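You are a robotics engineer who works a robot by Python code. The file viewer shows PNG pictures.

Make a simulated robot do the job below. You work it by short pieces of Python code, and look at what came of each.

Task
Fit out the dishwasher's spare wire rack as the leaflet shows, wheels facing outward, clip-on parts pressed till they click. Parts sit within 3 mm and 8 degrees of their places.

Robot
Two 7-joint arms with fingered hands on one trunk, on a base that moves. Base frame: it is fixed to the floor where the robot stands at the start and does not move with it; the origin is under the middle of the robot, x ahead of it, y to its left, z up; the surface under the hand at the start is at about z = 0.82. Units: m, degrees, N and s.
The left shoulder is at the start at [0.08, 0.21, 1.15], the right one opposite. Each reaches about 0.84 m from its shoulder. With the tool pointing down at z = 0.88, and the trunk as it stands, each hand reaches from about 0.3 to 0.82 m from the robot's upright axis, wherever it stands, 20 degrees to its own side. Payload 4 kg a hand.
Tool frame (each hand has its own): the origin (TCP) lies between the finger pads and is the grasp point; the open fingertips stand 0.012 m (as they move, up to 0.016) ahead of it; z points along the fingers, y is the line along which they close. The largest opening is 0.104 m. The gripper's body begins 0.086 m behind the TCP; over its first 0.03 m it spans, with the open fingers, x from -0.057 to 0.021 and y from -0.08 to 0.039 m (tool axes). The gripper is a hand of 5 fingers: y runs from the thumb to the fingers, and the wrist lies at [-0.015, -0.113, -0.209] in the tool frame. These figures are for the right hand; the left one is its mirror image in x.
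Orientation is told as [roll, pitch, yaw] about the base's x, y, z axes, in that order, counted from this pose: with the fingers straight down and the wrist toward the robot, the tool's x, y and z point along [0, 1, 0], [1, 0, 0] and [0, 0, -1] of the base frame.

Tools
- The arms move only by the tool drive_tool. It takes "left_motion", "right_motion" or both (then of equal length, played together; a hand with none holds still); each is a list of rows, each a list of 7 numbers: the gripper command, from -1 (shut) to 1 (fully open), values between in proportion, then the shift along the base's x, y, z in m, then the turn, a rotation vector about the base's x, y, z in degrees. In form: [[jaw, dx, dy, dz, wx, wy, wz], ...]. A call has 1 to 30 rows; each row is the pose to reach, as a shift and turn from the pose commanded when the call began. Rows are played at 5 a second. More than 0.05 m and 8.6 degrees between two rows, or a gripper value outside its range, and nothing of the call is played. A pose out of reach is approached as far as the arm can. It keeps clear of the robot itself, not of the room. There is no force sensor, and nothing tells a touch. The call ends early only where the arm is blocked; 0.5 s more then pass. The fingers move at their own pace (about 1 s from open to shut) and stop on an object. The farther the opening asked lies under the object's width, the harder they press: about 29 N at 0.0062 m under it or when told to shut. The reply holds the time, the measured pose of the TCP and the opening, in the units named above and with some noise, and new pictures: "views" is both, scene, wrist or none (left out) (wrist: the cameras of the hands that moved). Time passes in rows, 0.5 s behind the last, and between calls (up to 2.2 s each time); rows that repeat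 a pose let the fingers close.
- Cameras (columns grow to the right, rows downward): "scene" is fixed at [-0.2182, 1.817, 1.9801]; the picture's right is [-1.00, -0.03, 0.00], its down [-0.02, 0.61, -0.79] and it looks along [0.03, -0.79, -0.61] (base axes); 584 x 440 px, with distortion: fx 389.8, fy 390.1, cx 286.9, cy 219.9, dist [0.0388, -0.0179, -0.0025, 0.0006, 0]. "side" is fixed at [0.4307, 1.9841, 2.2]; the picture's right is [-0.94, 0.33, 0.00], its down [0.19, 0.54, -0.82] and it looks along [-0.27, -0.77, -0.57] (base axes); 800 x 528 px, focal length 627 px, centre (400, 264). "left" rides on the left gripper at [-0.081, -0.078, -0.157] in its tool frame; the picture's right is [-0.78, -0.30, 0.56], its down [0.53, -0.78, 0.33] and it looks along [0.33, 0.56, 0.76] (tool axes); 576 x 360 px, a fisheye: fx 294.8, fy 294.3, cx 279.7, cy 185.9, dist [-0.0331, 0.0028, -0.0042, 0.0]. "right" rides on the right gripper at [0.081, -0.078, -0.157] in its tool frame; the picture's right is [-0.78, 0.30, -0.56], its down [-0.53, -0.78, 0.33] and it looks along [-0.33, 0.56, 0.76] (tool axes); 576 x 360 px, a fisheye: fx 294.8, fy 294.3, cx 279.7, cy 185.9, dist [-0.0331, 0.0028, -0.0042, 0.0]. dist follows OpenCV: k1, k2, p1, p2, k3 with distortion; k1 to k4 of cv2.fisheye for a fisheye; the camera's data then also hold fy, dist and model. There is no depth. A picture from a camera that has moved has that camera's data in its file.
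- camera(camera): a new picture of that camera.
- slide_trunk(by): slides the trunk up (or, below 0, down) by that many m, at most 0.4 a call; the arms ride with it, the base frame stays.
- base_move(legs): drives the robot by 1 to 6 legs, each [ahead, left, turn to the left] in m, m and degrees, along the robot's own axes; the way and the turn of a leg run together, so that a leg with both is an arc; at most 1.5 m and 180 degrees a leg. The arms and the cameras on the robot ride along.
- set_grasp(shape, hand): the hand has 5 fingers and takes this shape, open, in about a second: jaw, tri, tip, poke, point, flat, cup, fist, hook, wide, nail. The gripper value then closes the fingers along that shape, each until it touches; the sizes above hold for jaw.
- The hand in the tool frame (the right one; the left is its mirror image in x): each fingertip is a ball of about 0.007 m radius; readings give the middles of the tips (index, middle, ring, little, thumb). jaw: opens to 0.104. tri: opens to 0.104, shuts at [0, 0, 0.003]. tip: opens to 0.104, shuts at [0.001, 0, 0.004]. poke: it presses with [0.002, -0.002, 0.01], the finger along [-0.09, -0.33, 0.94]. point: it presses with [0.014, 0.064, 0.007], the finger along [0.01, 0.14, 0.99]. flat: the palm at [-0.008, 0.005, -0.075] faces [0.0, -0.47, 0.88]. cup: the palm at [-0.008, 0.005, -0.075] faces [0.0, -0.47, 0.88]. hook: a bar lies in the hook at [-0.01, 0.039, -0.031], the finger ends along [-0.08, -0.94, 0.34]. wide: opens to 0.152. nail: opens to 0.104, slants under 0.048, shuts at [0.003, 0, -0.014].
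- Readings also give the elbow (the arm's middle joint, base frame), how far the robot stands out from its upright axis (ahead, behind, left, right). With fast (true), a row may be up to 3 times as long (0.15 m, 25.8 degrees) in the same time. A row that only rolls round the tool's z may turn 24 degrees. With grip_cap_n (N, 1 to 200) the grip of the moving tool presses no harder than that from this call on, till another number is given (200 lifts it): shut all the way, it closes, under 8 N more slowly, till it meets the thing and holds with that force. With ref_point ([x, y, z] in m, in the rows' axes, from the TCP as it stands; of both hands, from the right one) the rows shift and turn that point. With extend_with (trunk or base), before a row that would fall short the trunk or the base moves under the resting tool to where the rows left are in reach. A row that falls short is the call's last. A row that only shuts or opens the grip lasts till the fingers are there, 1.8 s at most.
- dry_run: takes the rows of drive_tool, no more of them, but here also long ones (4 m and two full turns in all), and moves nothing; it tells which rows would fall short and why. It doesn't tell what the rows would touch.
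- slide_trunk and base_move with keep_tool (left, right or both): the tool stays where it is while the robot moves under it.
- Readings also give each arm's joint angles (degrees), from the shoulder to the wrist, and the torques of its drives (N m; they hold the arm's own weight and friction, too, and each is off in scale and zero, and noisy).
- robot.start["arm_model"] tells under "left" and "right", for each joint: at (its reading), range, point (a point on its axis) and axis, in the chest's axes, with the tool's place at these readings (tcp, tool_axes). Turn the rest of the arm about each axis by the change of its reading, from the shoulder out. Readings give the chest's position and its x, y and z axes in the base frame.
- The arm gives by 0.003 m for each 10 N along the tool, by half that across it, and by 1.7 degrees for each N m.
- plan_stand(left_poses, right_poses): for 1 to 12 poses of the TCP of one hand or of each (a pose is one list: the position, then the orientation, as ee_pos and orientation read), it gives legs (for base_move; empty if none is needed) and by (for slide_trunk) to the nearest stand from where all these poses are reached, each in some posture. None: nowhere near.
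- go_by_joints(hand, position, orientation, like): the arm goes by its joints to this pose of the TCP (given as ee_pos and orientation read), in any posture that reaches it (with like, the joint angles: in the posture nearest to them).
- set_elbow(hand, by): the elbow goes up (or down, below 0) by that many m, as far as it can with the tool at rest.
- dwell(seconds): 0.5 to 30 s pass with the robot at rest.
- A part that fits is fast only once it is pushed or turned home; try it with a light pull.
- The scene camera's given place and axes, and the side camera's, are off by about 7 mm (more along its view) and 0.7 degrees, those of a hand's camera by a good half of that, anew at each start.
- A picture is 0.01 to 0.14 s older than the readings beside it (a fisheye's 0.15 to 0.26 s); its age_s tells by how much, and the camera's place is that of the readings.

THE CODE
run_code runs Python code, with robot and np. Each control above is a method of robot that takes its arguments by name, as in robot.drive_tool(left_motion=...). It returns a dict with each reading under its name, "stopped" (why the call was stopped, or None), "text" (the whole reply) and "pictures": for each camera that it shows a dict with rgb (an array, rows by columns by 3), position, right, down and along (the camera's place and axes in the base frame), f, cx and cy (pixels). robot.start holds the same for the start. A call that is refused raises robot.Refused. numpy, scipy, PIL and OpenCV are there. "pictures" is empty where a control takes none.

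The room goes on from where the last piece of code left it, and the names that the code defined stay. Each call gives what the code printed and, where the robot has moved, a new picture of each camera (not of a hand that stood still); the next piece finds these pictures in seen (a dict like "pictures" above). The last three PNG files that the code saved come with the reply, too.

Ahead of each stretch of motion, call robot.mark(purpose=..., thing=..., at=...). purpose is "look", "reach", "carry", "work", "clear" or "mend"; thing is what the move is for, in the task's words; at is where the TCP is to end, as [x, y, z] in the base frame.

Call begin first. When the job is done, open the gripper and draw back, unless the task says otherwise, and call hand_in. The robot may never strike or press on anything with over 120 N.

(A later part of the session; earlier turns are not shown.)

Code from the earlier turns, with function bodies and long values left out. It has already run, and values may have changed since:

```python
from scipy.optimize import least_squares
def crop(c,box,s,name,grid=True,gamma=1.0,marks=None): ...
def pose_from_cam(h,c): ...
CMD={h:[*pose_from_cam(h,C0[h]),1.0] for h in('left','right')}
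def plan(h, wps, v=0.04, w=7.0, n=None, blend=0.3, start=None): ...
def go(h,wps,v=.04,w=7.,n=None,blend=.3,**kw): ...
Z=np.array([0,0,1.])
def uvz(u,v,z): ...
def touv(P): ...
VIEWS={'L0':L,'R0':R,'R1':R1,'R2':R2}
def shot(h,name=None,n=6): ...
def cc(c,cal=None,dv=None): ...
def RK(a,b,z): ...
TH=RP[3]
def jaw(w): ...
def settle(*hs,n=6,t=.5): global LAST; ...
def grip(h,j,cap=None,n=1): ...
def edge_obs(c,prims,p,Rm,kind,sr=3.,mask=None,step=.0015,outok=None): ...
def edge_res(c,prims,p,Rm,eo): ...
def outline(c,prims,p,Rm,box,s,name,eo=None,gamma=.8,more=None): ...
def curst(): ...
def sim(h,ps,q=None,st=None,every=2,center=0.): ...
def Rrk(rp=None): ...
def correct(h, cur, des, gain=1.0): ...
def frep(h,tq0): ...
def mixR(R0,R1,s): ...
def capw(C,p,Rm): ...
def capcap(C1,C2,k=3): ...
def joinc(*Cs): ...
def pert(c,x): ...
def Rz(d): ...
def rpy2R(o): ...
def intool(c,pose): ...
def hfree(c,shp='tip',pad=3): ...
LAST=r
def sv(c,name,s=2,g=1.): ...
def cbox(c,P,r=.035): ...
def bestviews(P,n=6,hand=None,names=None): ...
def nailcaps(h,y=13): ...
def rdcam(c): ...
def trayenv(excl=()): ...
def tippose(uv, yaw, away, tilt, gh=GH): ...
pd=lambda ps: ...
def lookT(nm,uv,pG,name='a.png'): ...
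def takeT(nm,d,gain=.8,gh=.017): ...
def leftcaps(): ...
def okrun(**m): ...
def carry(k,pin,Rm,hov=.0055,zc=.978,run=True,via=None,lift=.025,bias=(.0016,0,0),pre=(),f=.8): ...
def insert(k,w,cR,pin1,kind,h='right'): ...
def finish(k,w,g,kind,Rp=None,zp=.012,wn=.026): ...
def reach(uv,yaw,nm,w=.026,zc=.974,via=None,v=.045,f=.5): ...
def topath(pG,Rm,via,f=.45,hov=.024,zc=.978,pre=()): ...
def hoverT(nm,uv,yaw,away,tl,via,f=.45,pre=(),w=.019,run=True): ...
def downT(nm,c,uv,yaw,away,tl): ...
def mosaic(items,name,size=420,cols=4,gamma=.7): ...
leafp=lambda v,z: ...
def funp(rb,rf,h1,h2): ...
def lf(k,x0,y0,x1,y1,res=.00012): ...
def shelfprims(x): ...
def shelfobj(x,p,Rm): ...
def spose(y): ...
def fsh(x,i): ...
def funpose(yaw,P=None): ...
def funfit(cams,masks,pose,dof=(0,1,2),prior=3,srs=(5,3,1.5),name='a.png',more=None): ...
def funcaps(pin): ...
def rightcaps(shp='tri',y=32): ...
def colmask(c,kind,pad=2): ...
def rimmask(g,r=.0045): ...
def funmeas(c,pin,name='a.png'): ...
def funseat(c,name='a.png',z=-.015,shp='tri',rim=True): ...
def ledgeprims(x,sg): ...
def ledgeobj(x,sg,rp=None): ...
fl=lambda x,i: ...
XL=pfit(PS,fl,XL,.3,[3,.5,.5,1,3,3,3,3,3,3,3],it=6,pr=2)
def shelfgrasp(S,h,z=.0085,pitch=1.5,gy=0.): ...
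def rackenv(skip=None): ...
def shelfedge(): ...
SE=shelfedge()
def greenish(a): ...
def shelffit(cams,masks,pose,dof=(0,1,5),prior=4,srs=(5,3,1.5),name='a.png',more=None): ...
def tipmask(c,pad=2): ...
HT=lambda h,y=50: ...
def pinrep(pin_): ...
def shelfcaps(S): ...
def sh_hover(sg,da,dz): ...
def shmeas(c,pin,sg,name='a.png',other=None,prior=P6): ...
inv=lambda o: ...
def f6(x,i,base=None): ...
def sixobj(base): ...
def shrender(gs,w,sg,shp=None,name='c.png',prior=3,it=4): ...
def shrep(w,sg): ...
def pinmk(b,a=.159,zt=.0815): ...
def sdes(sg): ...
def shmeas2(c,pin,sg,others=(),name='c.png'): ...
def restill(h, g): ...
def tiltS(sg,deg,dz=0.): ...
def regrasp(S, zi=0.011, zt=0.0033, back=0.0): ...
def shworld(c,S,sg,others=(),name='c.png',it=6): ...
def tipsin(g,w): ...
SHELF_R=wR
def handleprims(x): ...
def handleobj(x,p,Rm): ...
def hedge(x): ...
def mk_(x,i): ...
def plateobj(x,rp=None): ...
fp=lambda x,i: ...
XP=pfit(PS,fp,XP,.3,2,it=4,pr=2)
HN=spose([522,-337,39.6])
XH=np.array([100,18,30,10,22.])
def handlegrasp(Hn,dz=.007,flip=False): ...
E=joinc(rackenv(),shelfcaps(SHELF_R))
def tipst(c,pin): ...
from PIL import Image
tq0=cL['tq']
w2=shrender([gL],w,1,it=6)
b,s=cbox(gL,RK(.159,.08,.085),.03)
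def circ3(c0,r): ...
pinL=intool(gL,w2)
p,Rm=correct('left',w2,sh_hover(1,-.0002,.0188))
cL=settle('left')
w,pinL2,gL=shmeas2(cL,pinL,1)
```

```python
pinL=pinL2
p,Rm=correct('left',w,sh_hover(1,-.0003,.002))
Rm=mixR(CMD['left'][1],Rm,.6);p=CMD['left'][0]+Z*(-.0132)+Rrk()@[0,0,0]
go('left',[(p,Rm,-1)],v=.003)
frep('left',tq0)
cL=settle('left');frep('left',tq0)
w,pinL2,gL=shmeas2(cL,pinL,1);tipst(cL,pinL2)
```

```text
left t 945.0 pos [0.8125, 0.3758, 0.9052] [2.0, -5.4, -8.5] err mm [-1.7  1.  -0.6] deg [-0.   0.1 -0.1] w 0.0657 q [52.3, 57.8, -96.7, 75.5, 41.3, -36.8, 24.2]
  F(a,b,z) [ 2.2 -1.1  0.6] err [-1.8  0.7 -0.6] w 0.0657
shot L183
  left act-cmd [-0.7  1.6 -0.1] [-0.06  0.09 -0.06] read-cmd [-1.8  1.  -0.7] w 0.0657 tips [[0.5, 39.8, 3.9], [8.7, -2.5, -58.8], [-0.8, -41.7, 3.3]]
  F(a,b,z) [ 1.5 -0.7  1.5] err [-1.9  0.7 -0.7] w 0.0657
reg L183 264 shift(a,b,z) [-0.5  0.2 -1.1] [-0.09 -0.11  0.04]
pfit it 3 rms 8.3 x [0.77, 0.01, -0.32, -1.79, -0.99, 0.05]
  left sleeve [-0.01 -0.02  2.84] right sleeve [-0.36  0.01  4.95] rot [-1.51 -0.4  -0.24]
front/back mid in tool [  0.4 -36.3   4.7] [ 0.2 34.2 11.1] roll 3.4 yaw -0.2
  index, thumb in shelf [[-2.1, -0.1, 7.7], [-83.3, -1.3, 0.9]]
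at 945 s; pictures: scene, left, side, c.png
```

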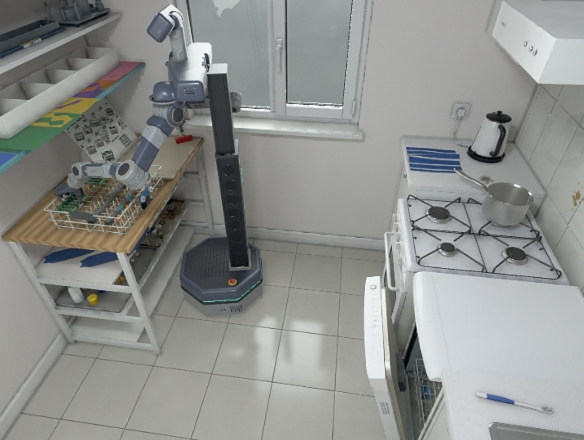

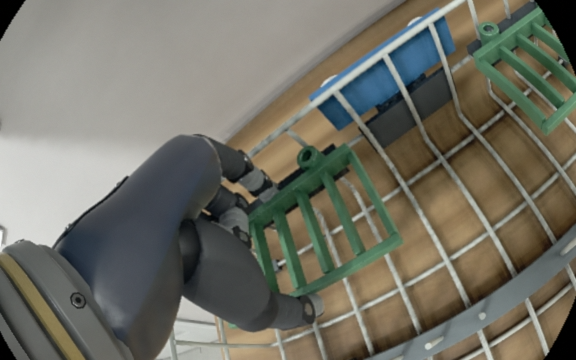

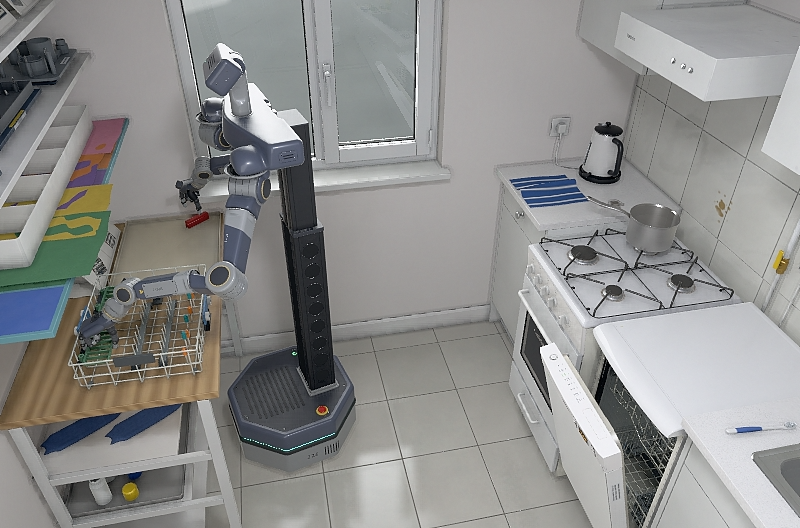

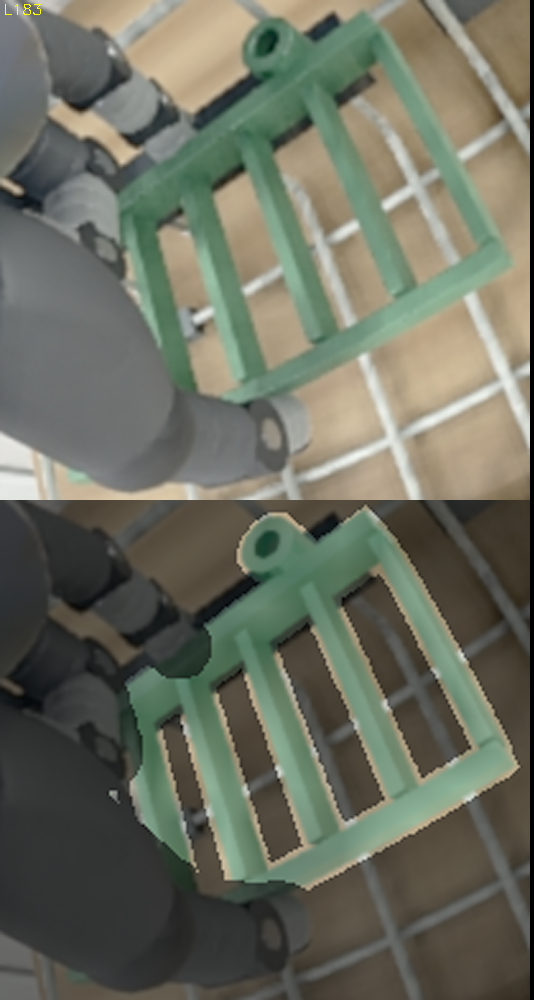

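```python
pinL=pinL2
p,Rm=correct('left',w,sh_hover(1,0,-.003))
print((p-CMD['left'][0])@Rrk()*1e3)
robot.mark(purpose='work',thing='green shelf',at=[float(x) for x in p])
go('left',[(p,Rm,-1)],v=.002,grip_cap_n=16)
frep('left',tq0)
cL=settle('left');frep('left',tq0)
w,pinL2,gL=shmeas2(cL,pinL,1);tipst(cL,pinL2)
```

```text
[ 0.25364009 -0.40308139 -6.66853759]
left t 946.7 pos [0.8123, 0.3758, 0.9022] [3.4, -5.6, -8.1] err mm [-2.1  1.4  3.1] deg [-0.2 -0.5  0.2] w 0.0636 q [51.5, 57.8, -97.3, 75.5, 37.8, -37.2, 27.4]
  F(a,b,z) [-2.2 -0.6  8.7] err [-2.3  1.1  3.1] w 0.0636
shot L184
  left act-cmd [-0.7  2.2  0.9] [-0.18 -0.53  0.19] read-cmd [-2.2  1.4  3.1] w 0.0635 tips [[-0.1, 38.9, 4.3], [8.7, -2.5, -58.8], [-0.8, -41.7, 3.3]]
  F(a,b,z) [-0.2 -0.5  6.7] err [-2.4  1.1  3.1] w 0.0635
reg L184 248 shift(a,b,z) [ 0.3 -0.6  1.1] [-0.04 -0.15  0.03]
pfit it 2 rms 7.7 x [-0.73, 0.03, 0.47, 0.3, 0.27, -0.44]
  left sleeve [ 0.2  -0.19  1.17] right sleeve [-0.08 -0.19  0.73] rot [ 0.31 -0.39 -0.2 ]
front/back mid in tool [  0.8 -37.    4. ] [ 0.  33.5 10.7] roll 3.1 yaw -0.6
  index, thumb in shelf [[-2.2, -0.4, 6.9], [-82.5, -1.7, 0.2]]
at 947 s; pictures: scene, left, side, c.png
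```

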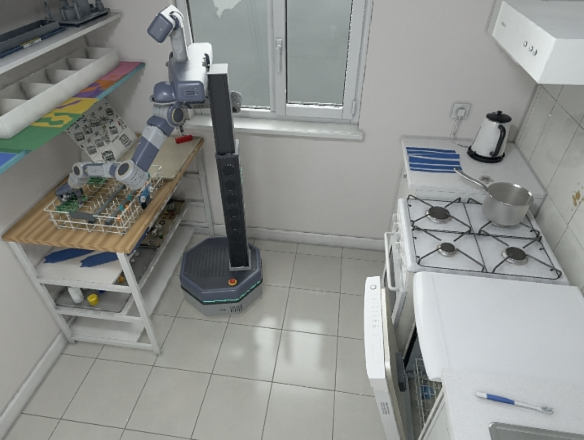

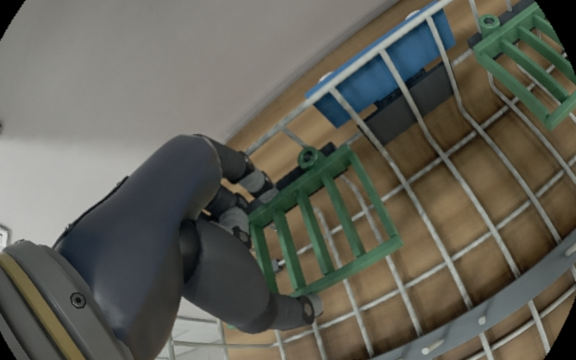

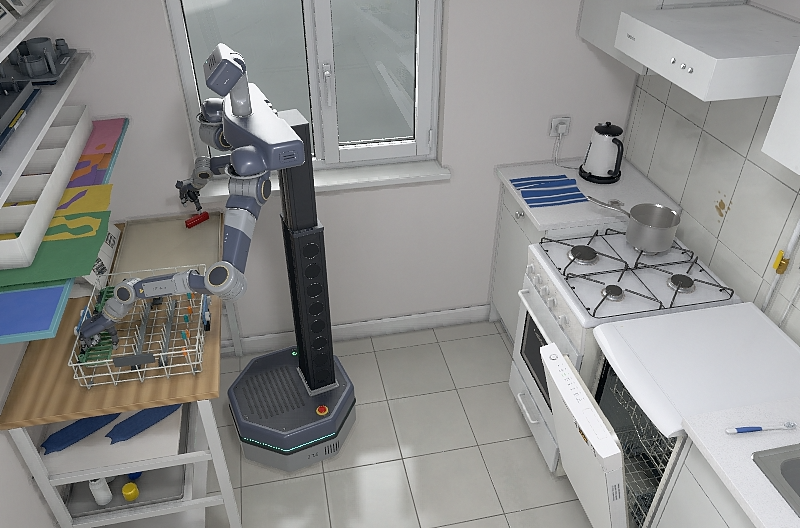

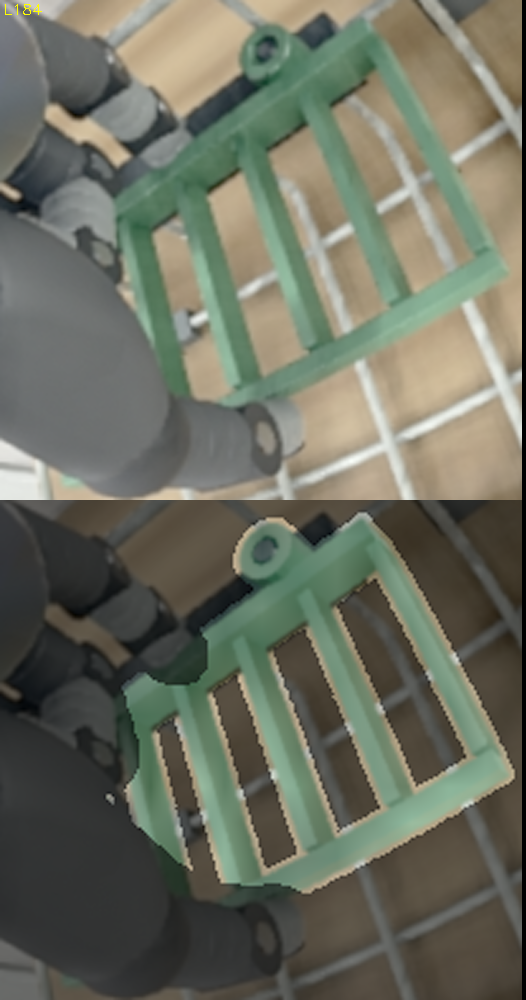

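```python
pinL=pinL2;shrep(SHELF_R,-1)
for k in range(2):
    go('left',[(CMD['left'][0]-Z*.002,None,-1)],n=2,quiet=True)
    frep('left',tq0)
cL=settle('left');frep('left',tq0)
w,pinL2,gL=shmeas2(cL,pinL,1);tipst(cL,pinL2)
```

```text
left sleeve [ 0.89 -0.04  0.26] right sleeve [ 0.   -0.03  0.59] rot [-0.24 -0.59 -0.63]
  F(a,b,z) [-2.3 -0.3 10.3] err [-2.3  1.   4.9] w 0.0629
  F(a,b,z) [-2.9 -1.1 14. ] err [-2.   0.9  6.7] w 0.0627
shot L185
  left act-cmd [0.2 2.2 6.5] [-0.27 -0.81  0.19] read-cmd [-1.8  1.2  6.7] w 0.0627 tips [[0.1, 38.1, 4.3], [8.7, -2.5, -58.8], [-0.8, -41.7, 3.3]]
  F(a,b,z) [-1.7 -0.8 13. ] err [-2.   0.9  6.7] w 0.0627
reg L185 249 shift(a,b,z) [-0.2 -0.8 -0.9] [-0.03 -0.18 -0.  ]
pfit it 2 rms 7.9 x [-0.3, 0.24, 0.15, 0.04, 0.17, 0.04]
  left sleeve [ 0.31 -0.08  1.09] right sleeve [ 0.05 -0.08  0.63] rot [ 0.33 -0.54 -0.19]
front/back mid in tool [  1.  -37.3   3.8] [ 0.3 33.1 10.6] roll 3.1 yaw -0.6
  index, thumb in shelf [[-2.7, -0.5, 6.8], [-82.2, -1.9, -0.1]]
at 949 s; pictures: scene, side, c.png
```

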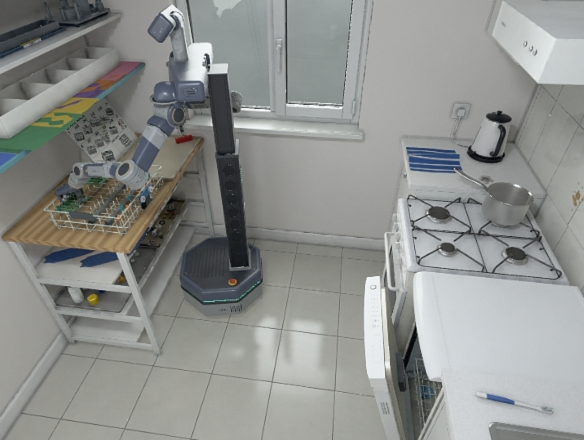

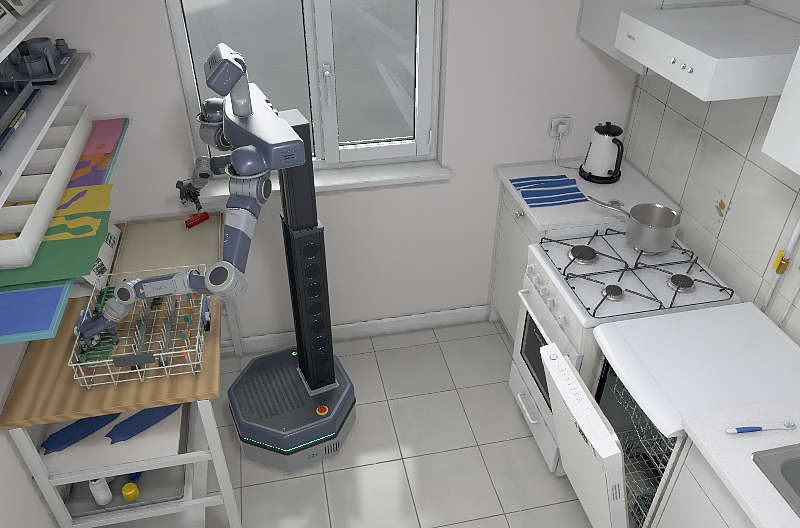

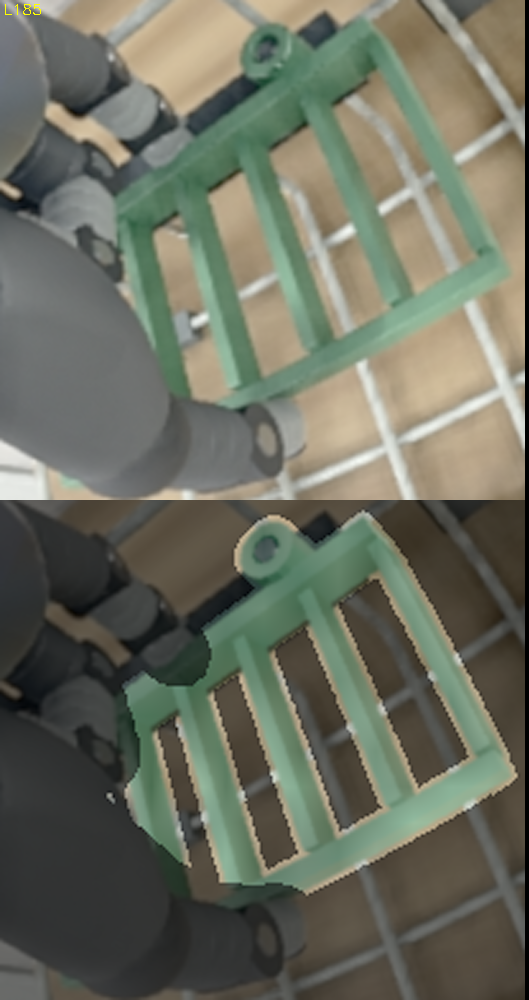

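```python
SL0=w
p0,R0=CMD['left'][:2]
robot.mark(purpose='clear',thing='green shelf',at=[float(x) for x in p0+Z*.06])
go('left',[(p0+Z*.0065,None,-1)],n=2,grip_cap_n=6,quiet=True);frep('left',tq0)
grip('left',jaw(.077),cap=6,n=2);frep('left',tq0)
p1=CMD['left'][0]
ps=plan('left',[(p1+Z*.018,None,jaw(.077),.008),(p1+Z*.05-Rrk()@[.005,0,0],None,jaw(.077),.02)])
o=sim('left',ps,every=0,center=.05)
Ec=joinc(E,shelfcaps(SL0))
for q,P,p_,Rm in o: print(capcap(capw(HT('left',46),p_,Rm),Ec,1)[0])
print(np.array(LAST['left_fingertips'])[[0,4]]*1e3)
```

```text
F(a,b,z) [-0.1 -0.3  4. ] err [-1.   1.2  0.6] w 0.0662
left t 950.8 pos [0.8126, 0.3761, 0.8989] [3.2, -5.2, -8.2] err mm [-1.8  1.7 -2.7] deg [-0.4 -0.   0.1] w 0.0765 q [51.5, 57.7, -97.3, 75.6, 37.9, -37.6, 27.3]
  F(a,b,z) [ 0.1 -0.4  0.8] err [-2.   1.4 -2.7] w 0.0765
('ix0', 'xv', -0.6)
('ix0', 'xv', -0.6)
('ix0', 'xv', -0.5)
('ix0', 'top', 3.1)
('ix0', 'top', 11.5)
('ix0', 'top', 15.5)
[[  0.2  45.7   4.2]
 [  0.5 -46.6   3. ]]
at 951 s; pictures: scene, left, side
```

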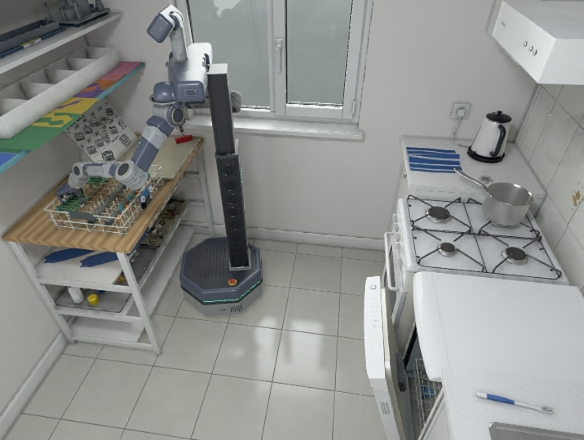

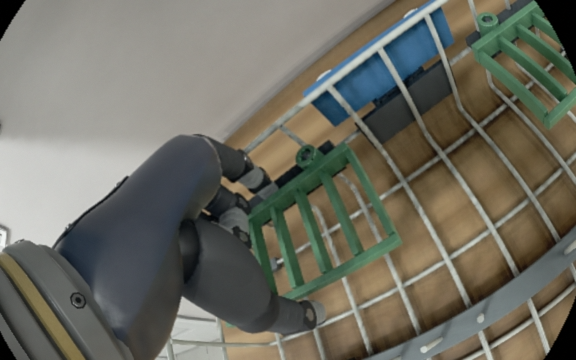

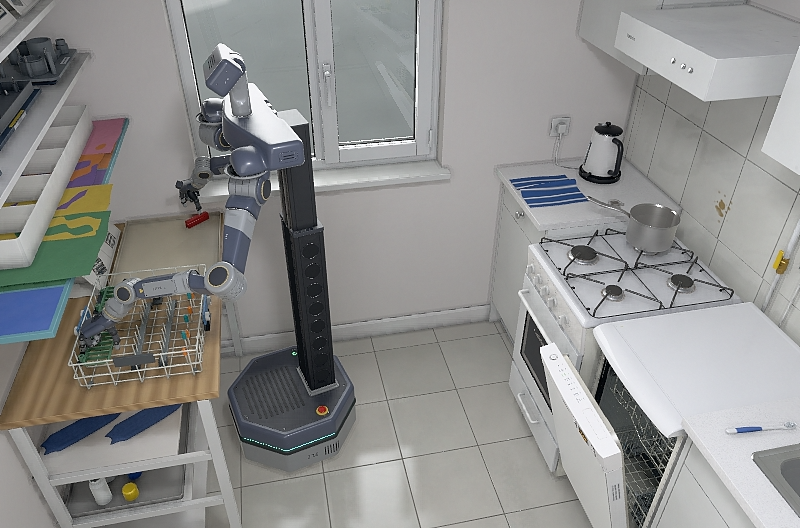

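```python
c=shot('left');r=LAST
c['tips']=np.array(r['left_fingertips']);c['read']=(np.array(r['left_ee_pos']),rpy2R(r['left_orientation']));c['pose']=pose_from_cam('left',c)
w,gL=shworld(c,SL0,1);tipsin(gL,w)
```

```text
shot L186
reg L186 260 shift(a,b,z) [-0.8  1.4  0. ] [ 0.01 -0.18  0.05]
pfit it 1 rms 7.8 x [-0.21, -0.01, 0.11, -0.12, 0.25, 0.05]
  left sleeve [ 0.04 -0.08  0.95] right sleeve [-0.16 -0.08  0.66] rot [ 0.2  -0.3  -0.14]
  index, thumb in shelf [[3.6, -0.5, 6.4], [-88.4, -0.7, -0.6]]
at 951 s; pictures: c.png
```

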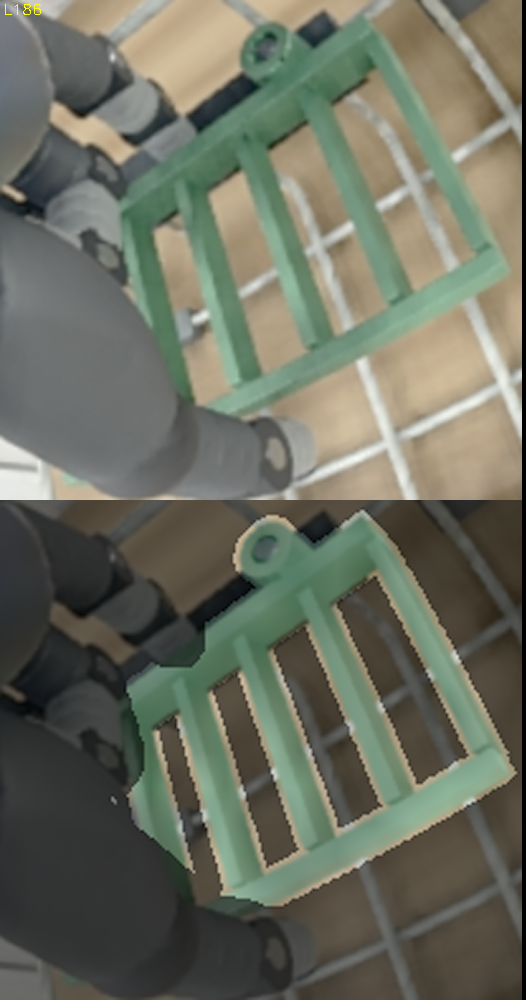

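```python
SHELF_L=w
E=joinc(E,shelfcaps(SHELF_L))
cR=shot('right');r=LAST
cR['tips']=np.array(r['right_fingertips']);cR['read']=(np.array(r['right_ee_pos']),rpy2R(r['right_orientation']));cR['pose']=pose_from_cam('right',cR)
print(XH,touv(HN[0]),np.degrees(np.arctan2(HN[1][1,0],HN[1][0,0])-TH),XP)
sv(cR,'a.png',2)
b,s=cbox(cc(cR),HN[0]+Z*.015,.07);crop(cc(cR),b,s,'b.png',gamma=.7)
```

```text
shot R222
[100.  18.  30.  10.  22.] [ 0.522 -0.337  0.824] 39.6 [-55.13116527  54.82327448 212.71872599 220.53851068  74.74443155 106.91226494]
at 951 s; pictures: a.png, b.png
```

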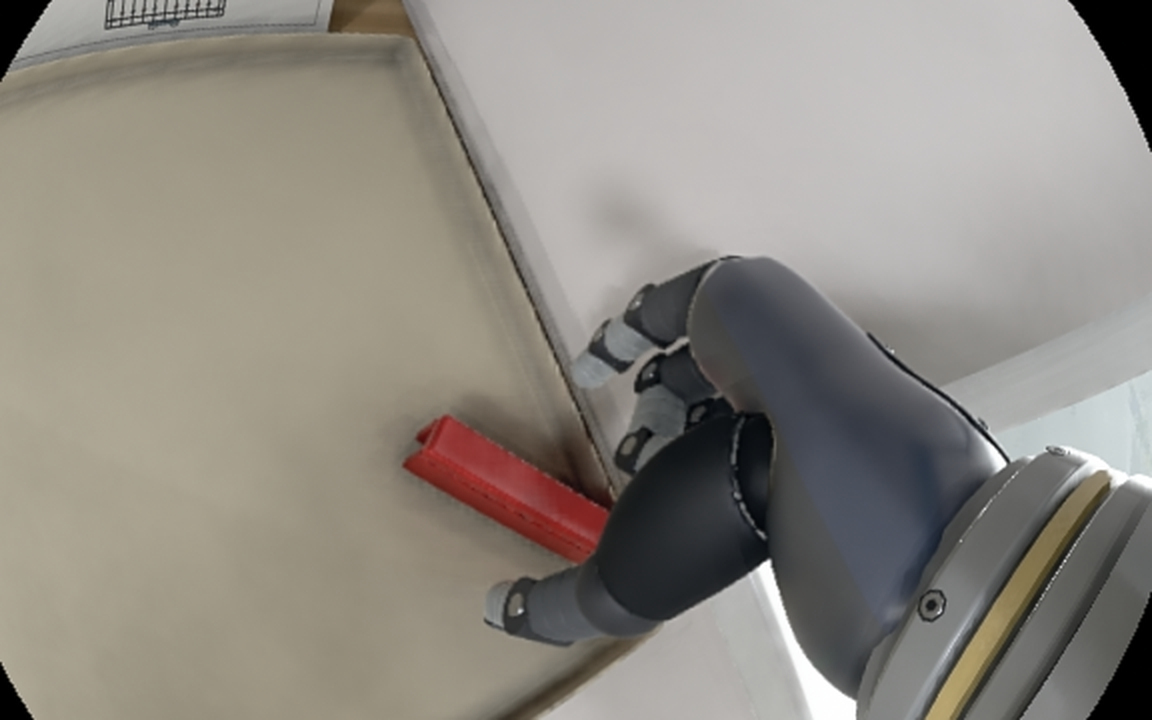

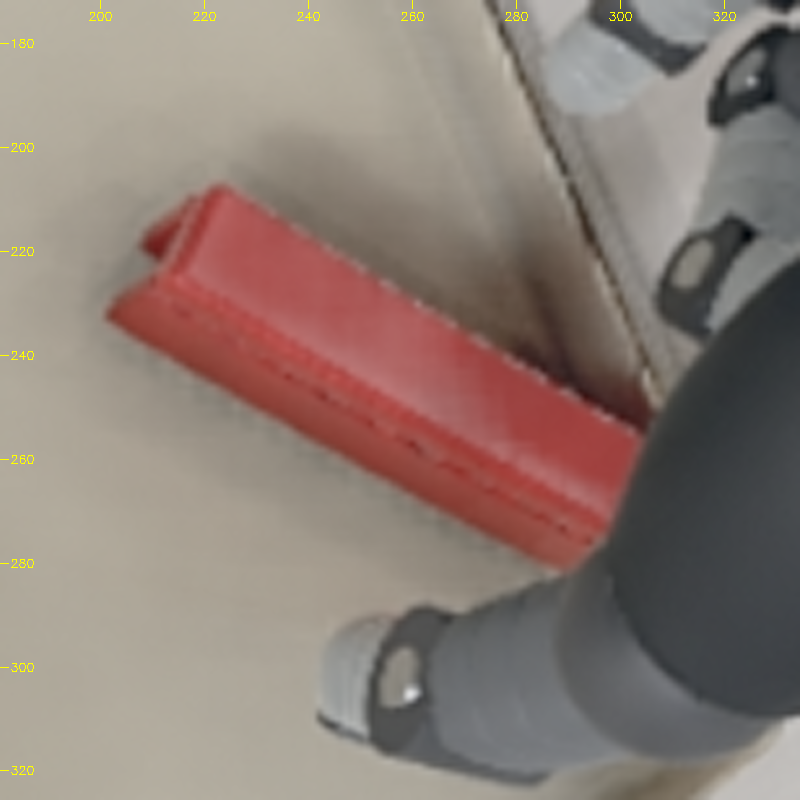

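```python
bv=bestviews(HN[0]+Z*.015,n=60);print([(a,b) for a,b,c in bv])
def boxlines(B,p,Rm):
    lo,hi=B;P=np.array([[x,y,z] for x in(lo[0],hi[0]) for y in(lo[1],hi[1]) for z in(lo[2],hi[2])])@Rm.T+p
    return [np.linspace(P[i],P[j],8) for i in range(8) for j in range(i+1,8) if bin(i^j).count('1')==1]
names=[b for a,b,c in bv]
sel=[];pos=[]
for k in names:
    c_=cc(VIEWS[k])
    if all(np.linalg.norm(c_['position']-x)>.04 for x in pos): sel.append(k);pos.append(c_['position'])
print(sel)
mosaic([(cc(VIEWS[k]),HN[0]+Z*.015,.07,None) for k in sel[:12]],'a.png',size=400)
```

```text
[(0.242, 'R84'), (0.265, 'R221'), (0.267, 'R222'), (0.285, 'R155'), (0.288, 'R156'), (0.305, 'R157'), (0.305, 'R158'), (0.305, 'R159'), (0.305, 'R160'), (0.416, 'R81'), (0.453, 'R0'), (0.542, 'L52'), (0.559, 'L12'), (0.559, 'L13'), (0.589, 'L51'), (0.607, 'L11'), (0.822, 'L42'), (0.823, 'L43'), (0.824, 'L30'), (0.824, 'L44'), (0.824, 'L45'), (0.824, 'L46'), (0.825, 'L27'), (0.825, 'L29'), (0.826, 'L28'), (0.826, 'L47'), (0.826, 'L48'), (0.826, 'L49'), (0.827, 'L26'), (0.83, 'L37'), (0.83, 'L38'), (0.832, 'L40'), (0.833, 'L33'), (0.833, 'L35'), (0.833, 'L36'), (0.833, 'L41'), (0.834, 'L34'), (0.835, 'L31'), (0.835, 'L32'), (0.837, 'L39'), (0.842, 'L50')]
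['R84', 'R221', 'R155', 'R157', 'R81', 'R0', 'L52', 'L12', 'L51', 'L11', 'L42', 'L40']
Traceback (most recent call last):
  File "code510", line 11, in <module>
    mosaic([(cc(VIEWS[k]),HN[0]+Z*.015,.07,None) for k in sel[:12]],'a.png',size=400)
    ~~~~~~^^^^^^^^^^^^^^^^^^^^^^^^^^^^^^^^^^^^^^^^^^^^^^^^^^^^^^^^^^^^^^^^^^^^^^^^^^^
  File "code414", line 6, in mosaic
    o=crop(c_,b,s*size/800,name,gamma=gamma,marks=mk,grid=False)[:size,:size];o=np.ascontiguousarray(np.pad(o,((0,size-o.shape[0]),(0,size-o.shape[1]),(0,0))));cv2.putText(o,c_['name'],(5,18),0,.6,(255,0,255),2);T.append(o)
                                                                                                                                                                              ~~^^^^^^^^
KeyError: 'name'
at 951 s; pictures: a.png
```

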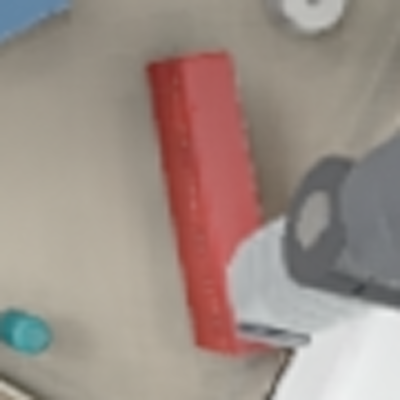

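```python
for k in VIEWS: VIEWS[k]['name']=k
sel=['R84','R221','R155','R157','R81','R0','L52','L12','L178','L51']
ci=[]
for k in sel:
    c_=cc(VIEWS[k]);c_['name']=k;ci.append(c_)
mosaic([(c_,HN[0]+Z*.015,.07,None) for c_ in ci[:8]],'a.png',size=480,cols=4)
```

```text
at 951 s; pictures: a.png
```

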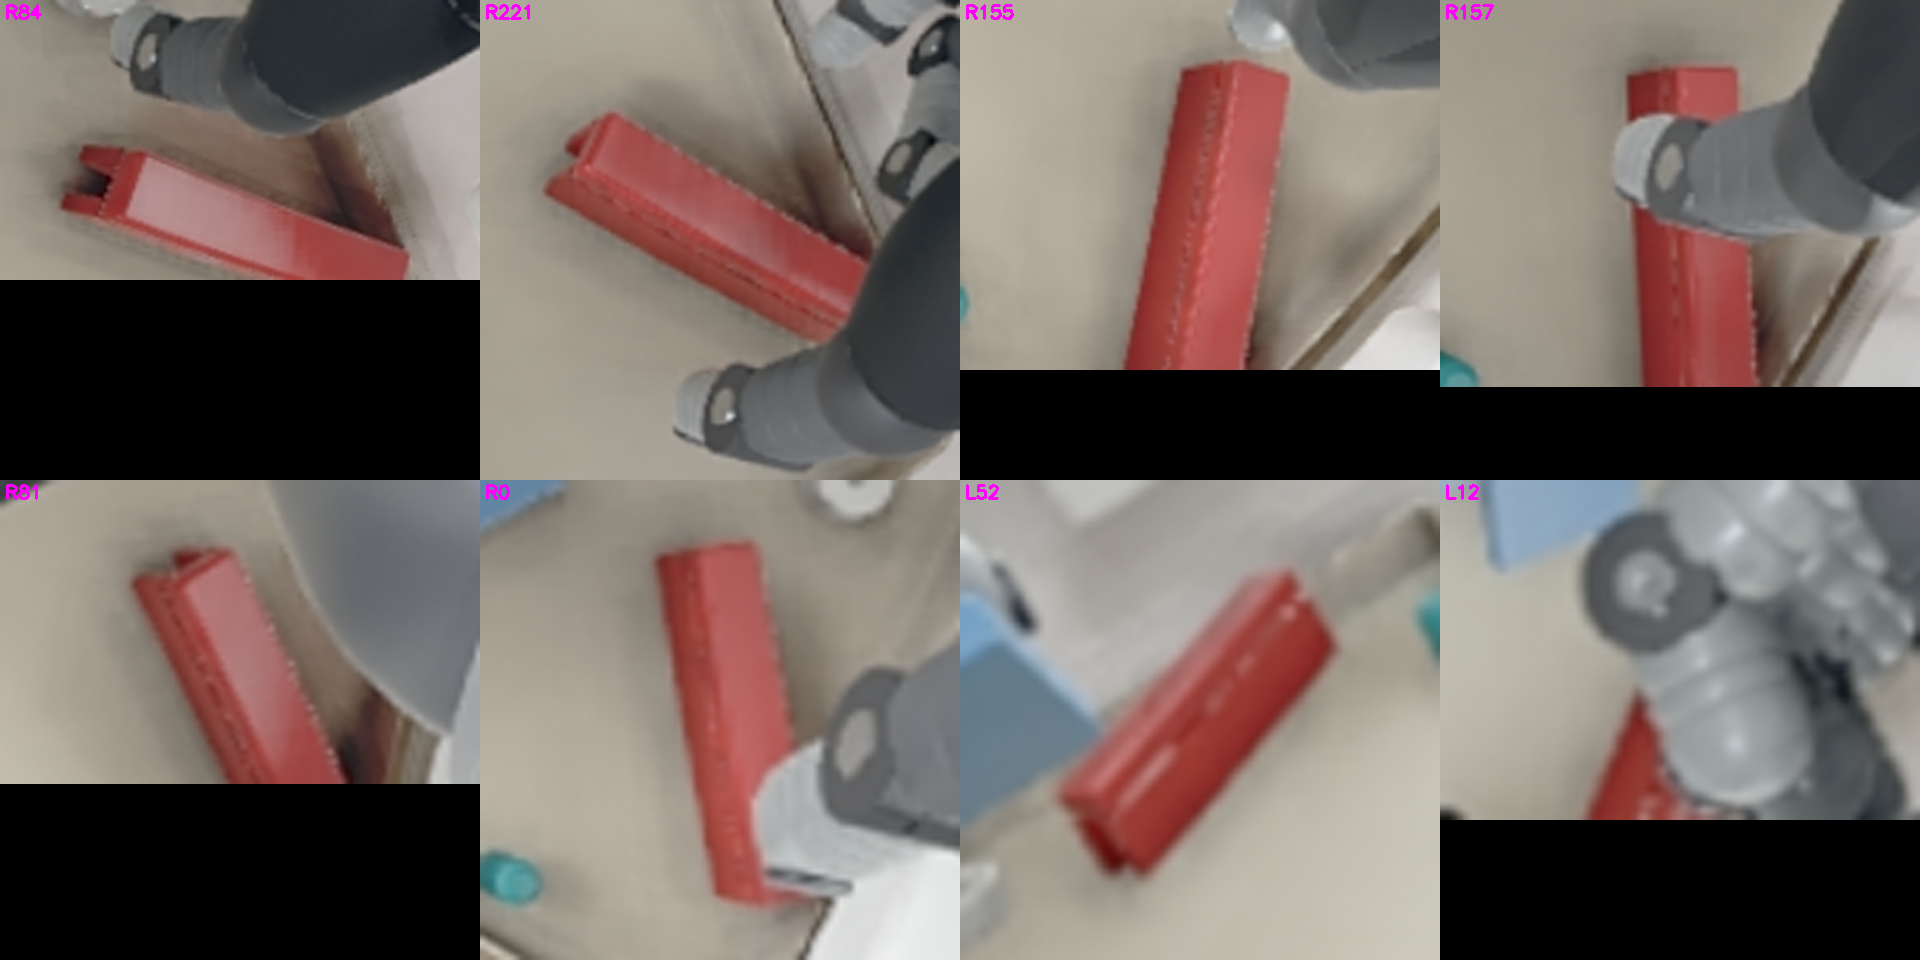

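```python
print(SE[0]); print(hedge(XH)[0])
```

```text
('box', array([-0.01307207, -0.06554863,  0.        ]), array([-0.00704177,  0.06554863,  0.01308172]))
('box', array([-0.05 , -0.009,  0.022]), array([0.05 , 0.009, 0.03 ]))
at 951 s; pictures: none, as the robot has not moved
```

```python
def reddish(a): a=np.asarray(a,float);return np.clip(((a[...,0]-a[...,1])/(a.sum(-1)/3+8)-.15)/.45,0,1)
def hmasks(c):
    if 'tips' in c:
        try: return hfree(c,'tip')[1]
        except Exception as e: pass
    return np.zeros((360,576),np.uint8)
sel=['R84','R222','R155','R157','R81','R0','L52','L178']
ci=[dict(cc(VIEWS[k]),name=k) for k in sel]
for c_ in ci: c_['piv']=HN[0]
def okout(a): return a.sum()>170 and (a[0]-a[2])/a.sum()*3>.04 and (a[0]-a[1])/a.sum()*3<.3
def hpose(x): return HN[0]+np.r_[x[5:7]*1e-3,0],Rz(x[7])@HN[1]
def camk(x,i): return pert(ci[i],np.r_[x[8+3*i:11+3*i]*1e-3,0,0,0])
x=np.r_[XH[:5],0,0,0,np.zeros(3*len(ci))];x0=x.copy();pv=np.r_[[5]*5,5,5,5,[1.2]*(3*len(ci))]
for sr in(5,3,2,1.5):
    Eo=[edge_obs(camk(x,i),hedge(x),*hpose(x),reddish,sr,None,.001,okout) for i in range(len(ci))]
    r=least_squares(lambda x:np.concatenate([edge_res(camk(x,i),hedge(x),*hpose(x),e)/.4/3 for i,e in enumerate(Eo)]+[(x-x0)/pv]),x,loss='cauchy',f_scale=.5);x=r.x
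    print(x[:8].round(2),[len(e[0]) for e in Eo])
print(x[8:].reshape(-1,3).round(1))
T=[]
for i in range(len(ci)):
    b,s=cbox(ci[i],HN[0]+Z*.015,.065);t=outline(camk(x,i),hedge(x),*hpose(x),b,s*.6,'a.png',Eo[i])[:480,:480];T.append(np.pad(t,((0,480-t.shape[0]),(0,480-t.shape[1]),(0,0))))
Image.fromarray(np.vstack([np.hstack(T[:4]),np.hstack(T[4:])])).save('a.png');xh=x
```

```text
[102.55  19.13  30.64   9.05  20.73  -0.28  -0.3    0.21] [120, 213, 210, 146, 182, 336, 273, 263]
[102.47  19.1   30.65   9.02  21.18  -0.33  -0.18   0.18] [129, 204, 211, 145, 181, 330, 275, 263]
[102.51  19.1   30.65   8.98  21.45  -0.33  -0.21   0.17] [130, 206, 212, 146, 183, 331, 276, 266]
[102.47  19.11  30.64   8.94  21.74  -0.32  -0.2    0.18] [128, 206, 211, 146, 183, 333, 276, 262]
[[ 0.7  2.4  0.3]
 [ 0.1 -0.8 -4.7]
 [-0.2  0.1 -2.1]
 [-0.4  1.8 -0.1]
 [-1.9 -0.2 -6.5]
 [-0.3  0.3 -6.2]
 [ 1.7  8.6  3.6]
 [ 0.8 -0.2  0.1]]
at 951 s; pictures: a.png
```

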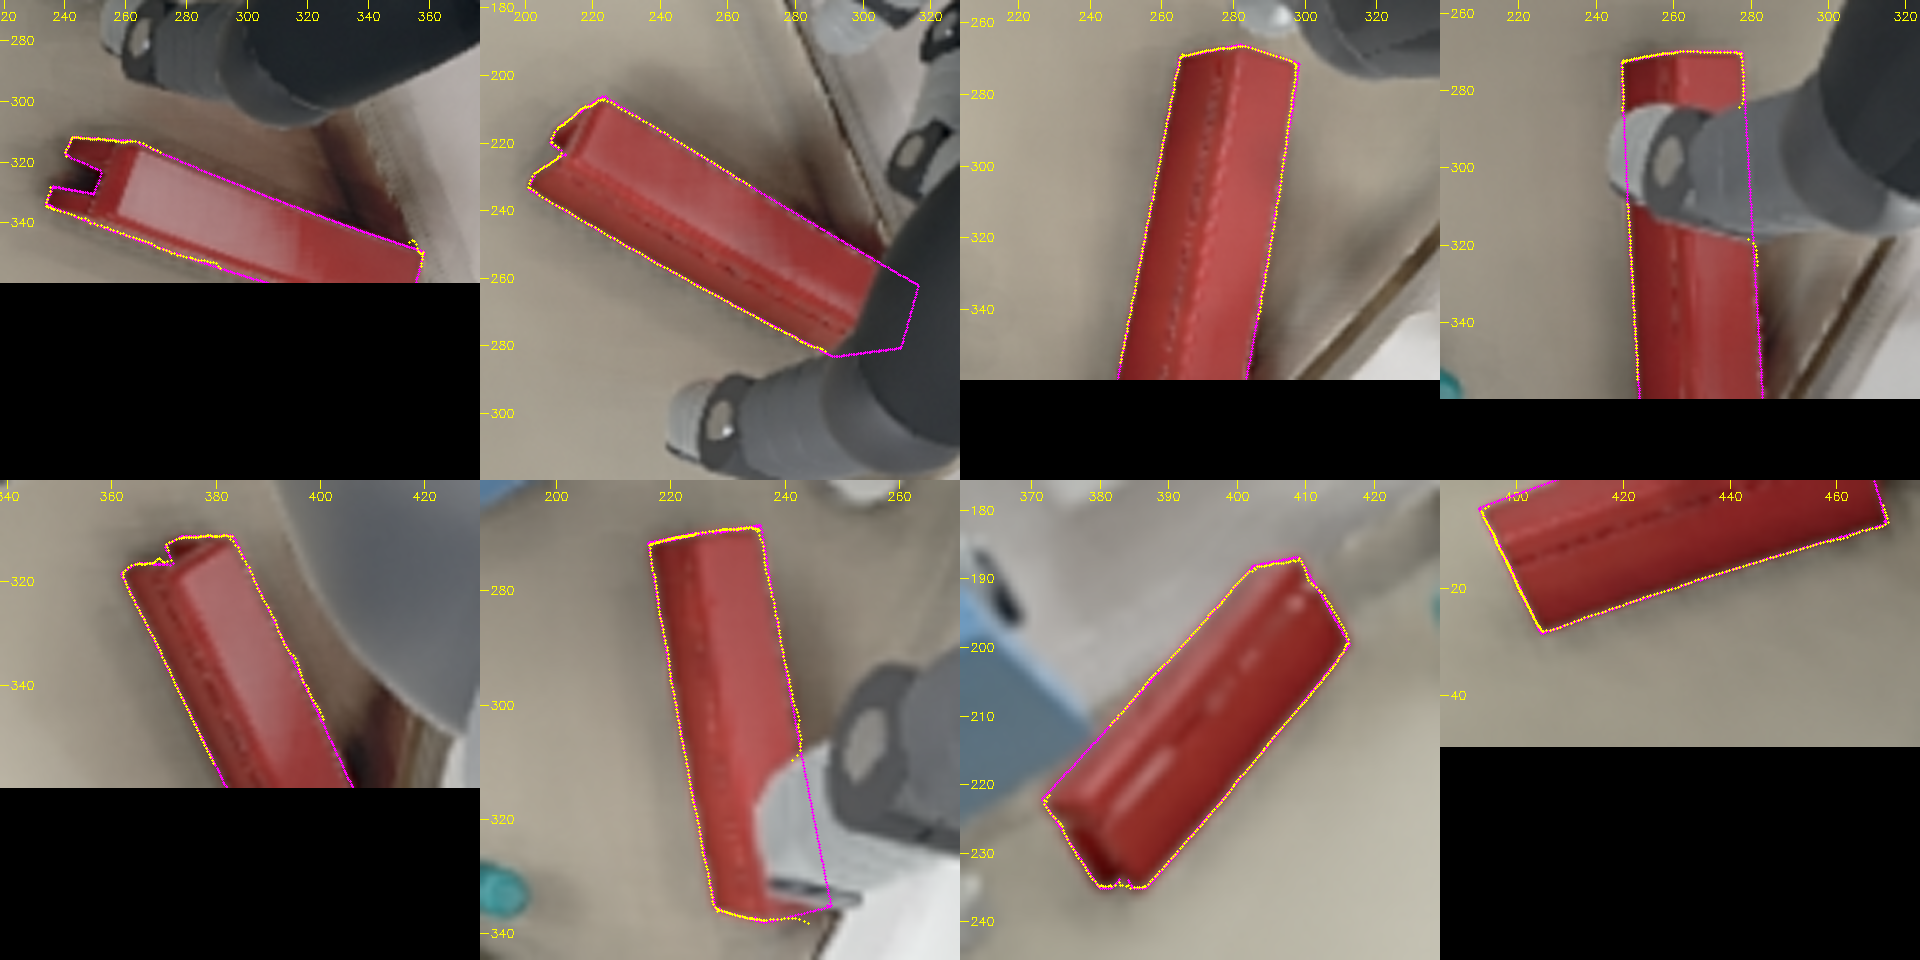

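```python
XH=np.array([101.5,18.9,30.3,9.3,22.])
print(curst(),LAST['robot x, y, heading'])
print([l for l in LAST['text'].split('\n') if 'stands out' in l or 'stand' in l])
```

```text
[0.241, 0.0866, np.float64(6.234527957810962), 1.3186] [0.2415, 0.0917, 6.1]
['stands out: [0.653, 0.27, 0.495, 0.533]']
at 951 s; pictures: none, as the robot has not moved
```

```python
cD=shot('side');cC=shot('scene')
x,y,th=LAST['robot x, y, heading']
def uvline(a,b): return np.linspace(uvz(*a),uvz(*b),20)
mk=[uvline((u,-.45,0),(u,1.,0)) for u in(.4,.5,.6)]+[uvline((0,v,0),(1,v,0)) for v in(.4,.5,.6,.7)]+[circ3(np.array([x,y,0.]),.27),circ3(np.array([x,y,0.15]),.27)]
crop(cD,(0,280,420,528),4,'a.png',marks=mk)
crop(cC,(0,150,300,400),5,'b.png',marks=mk)
```

```text
shot D5
shot C1
at 951 s; pictures: a.png, b.png
```

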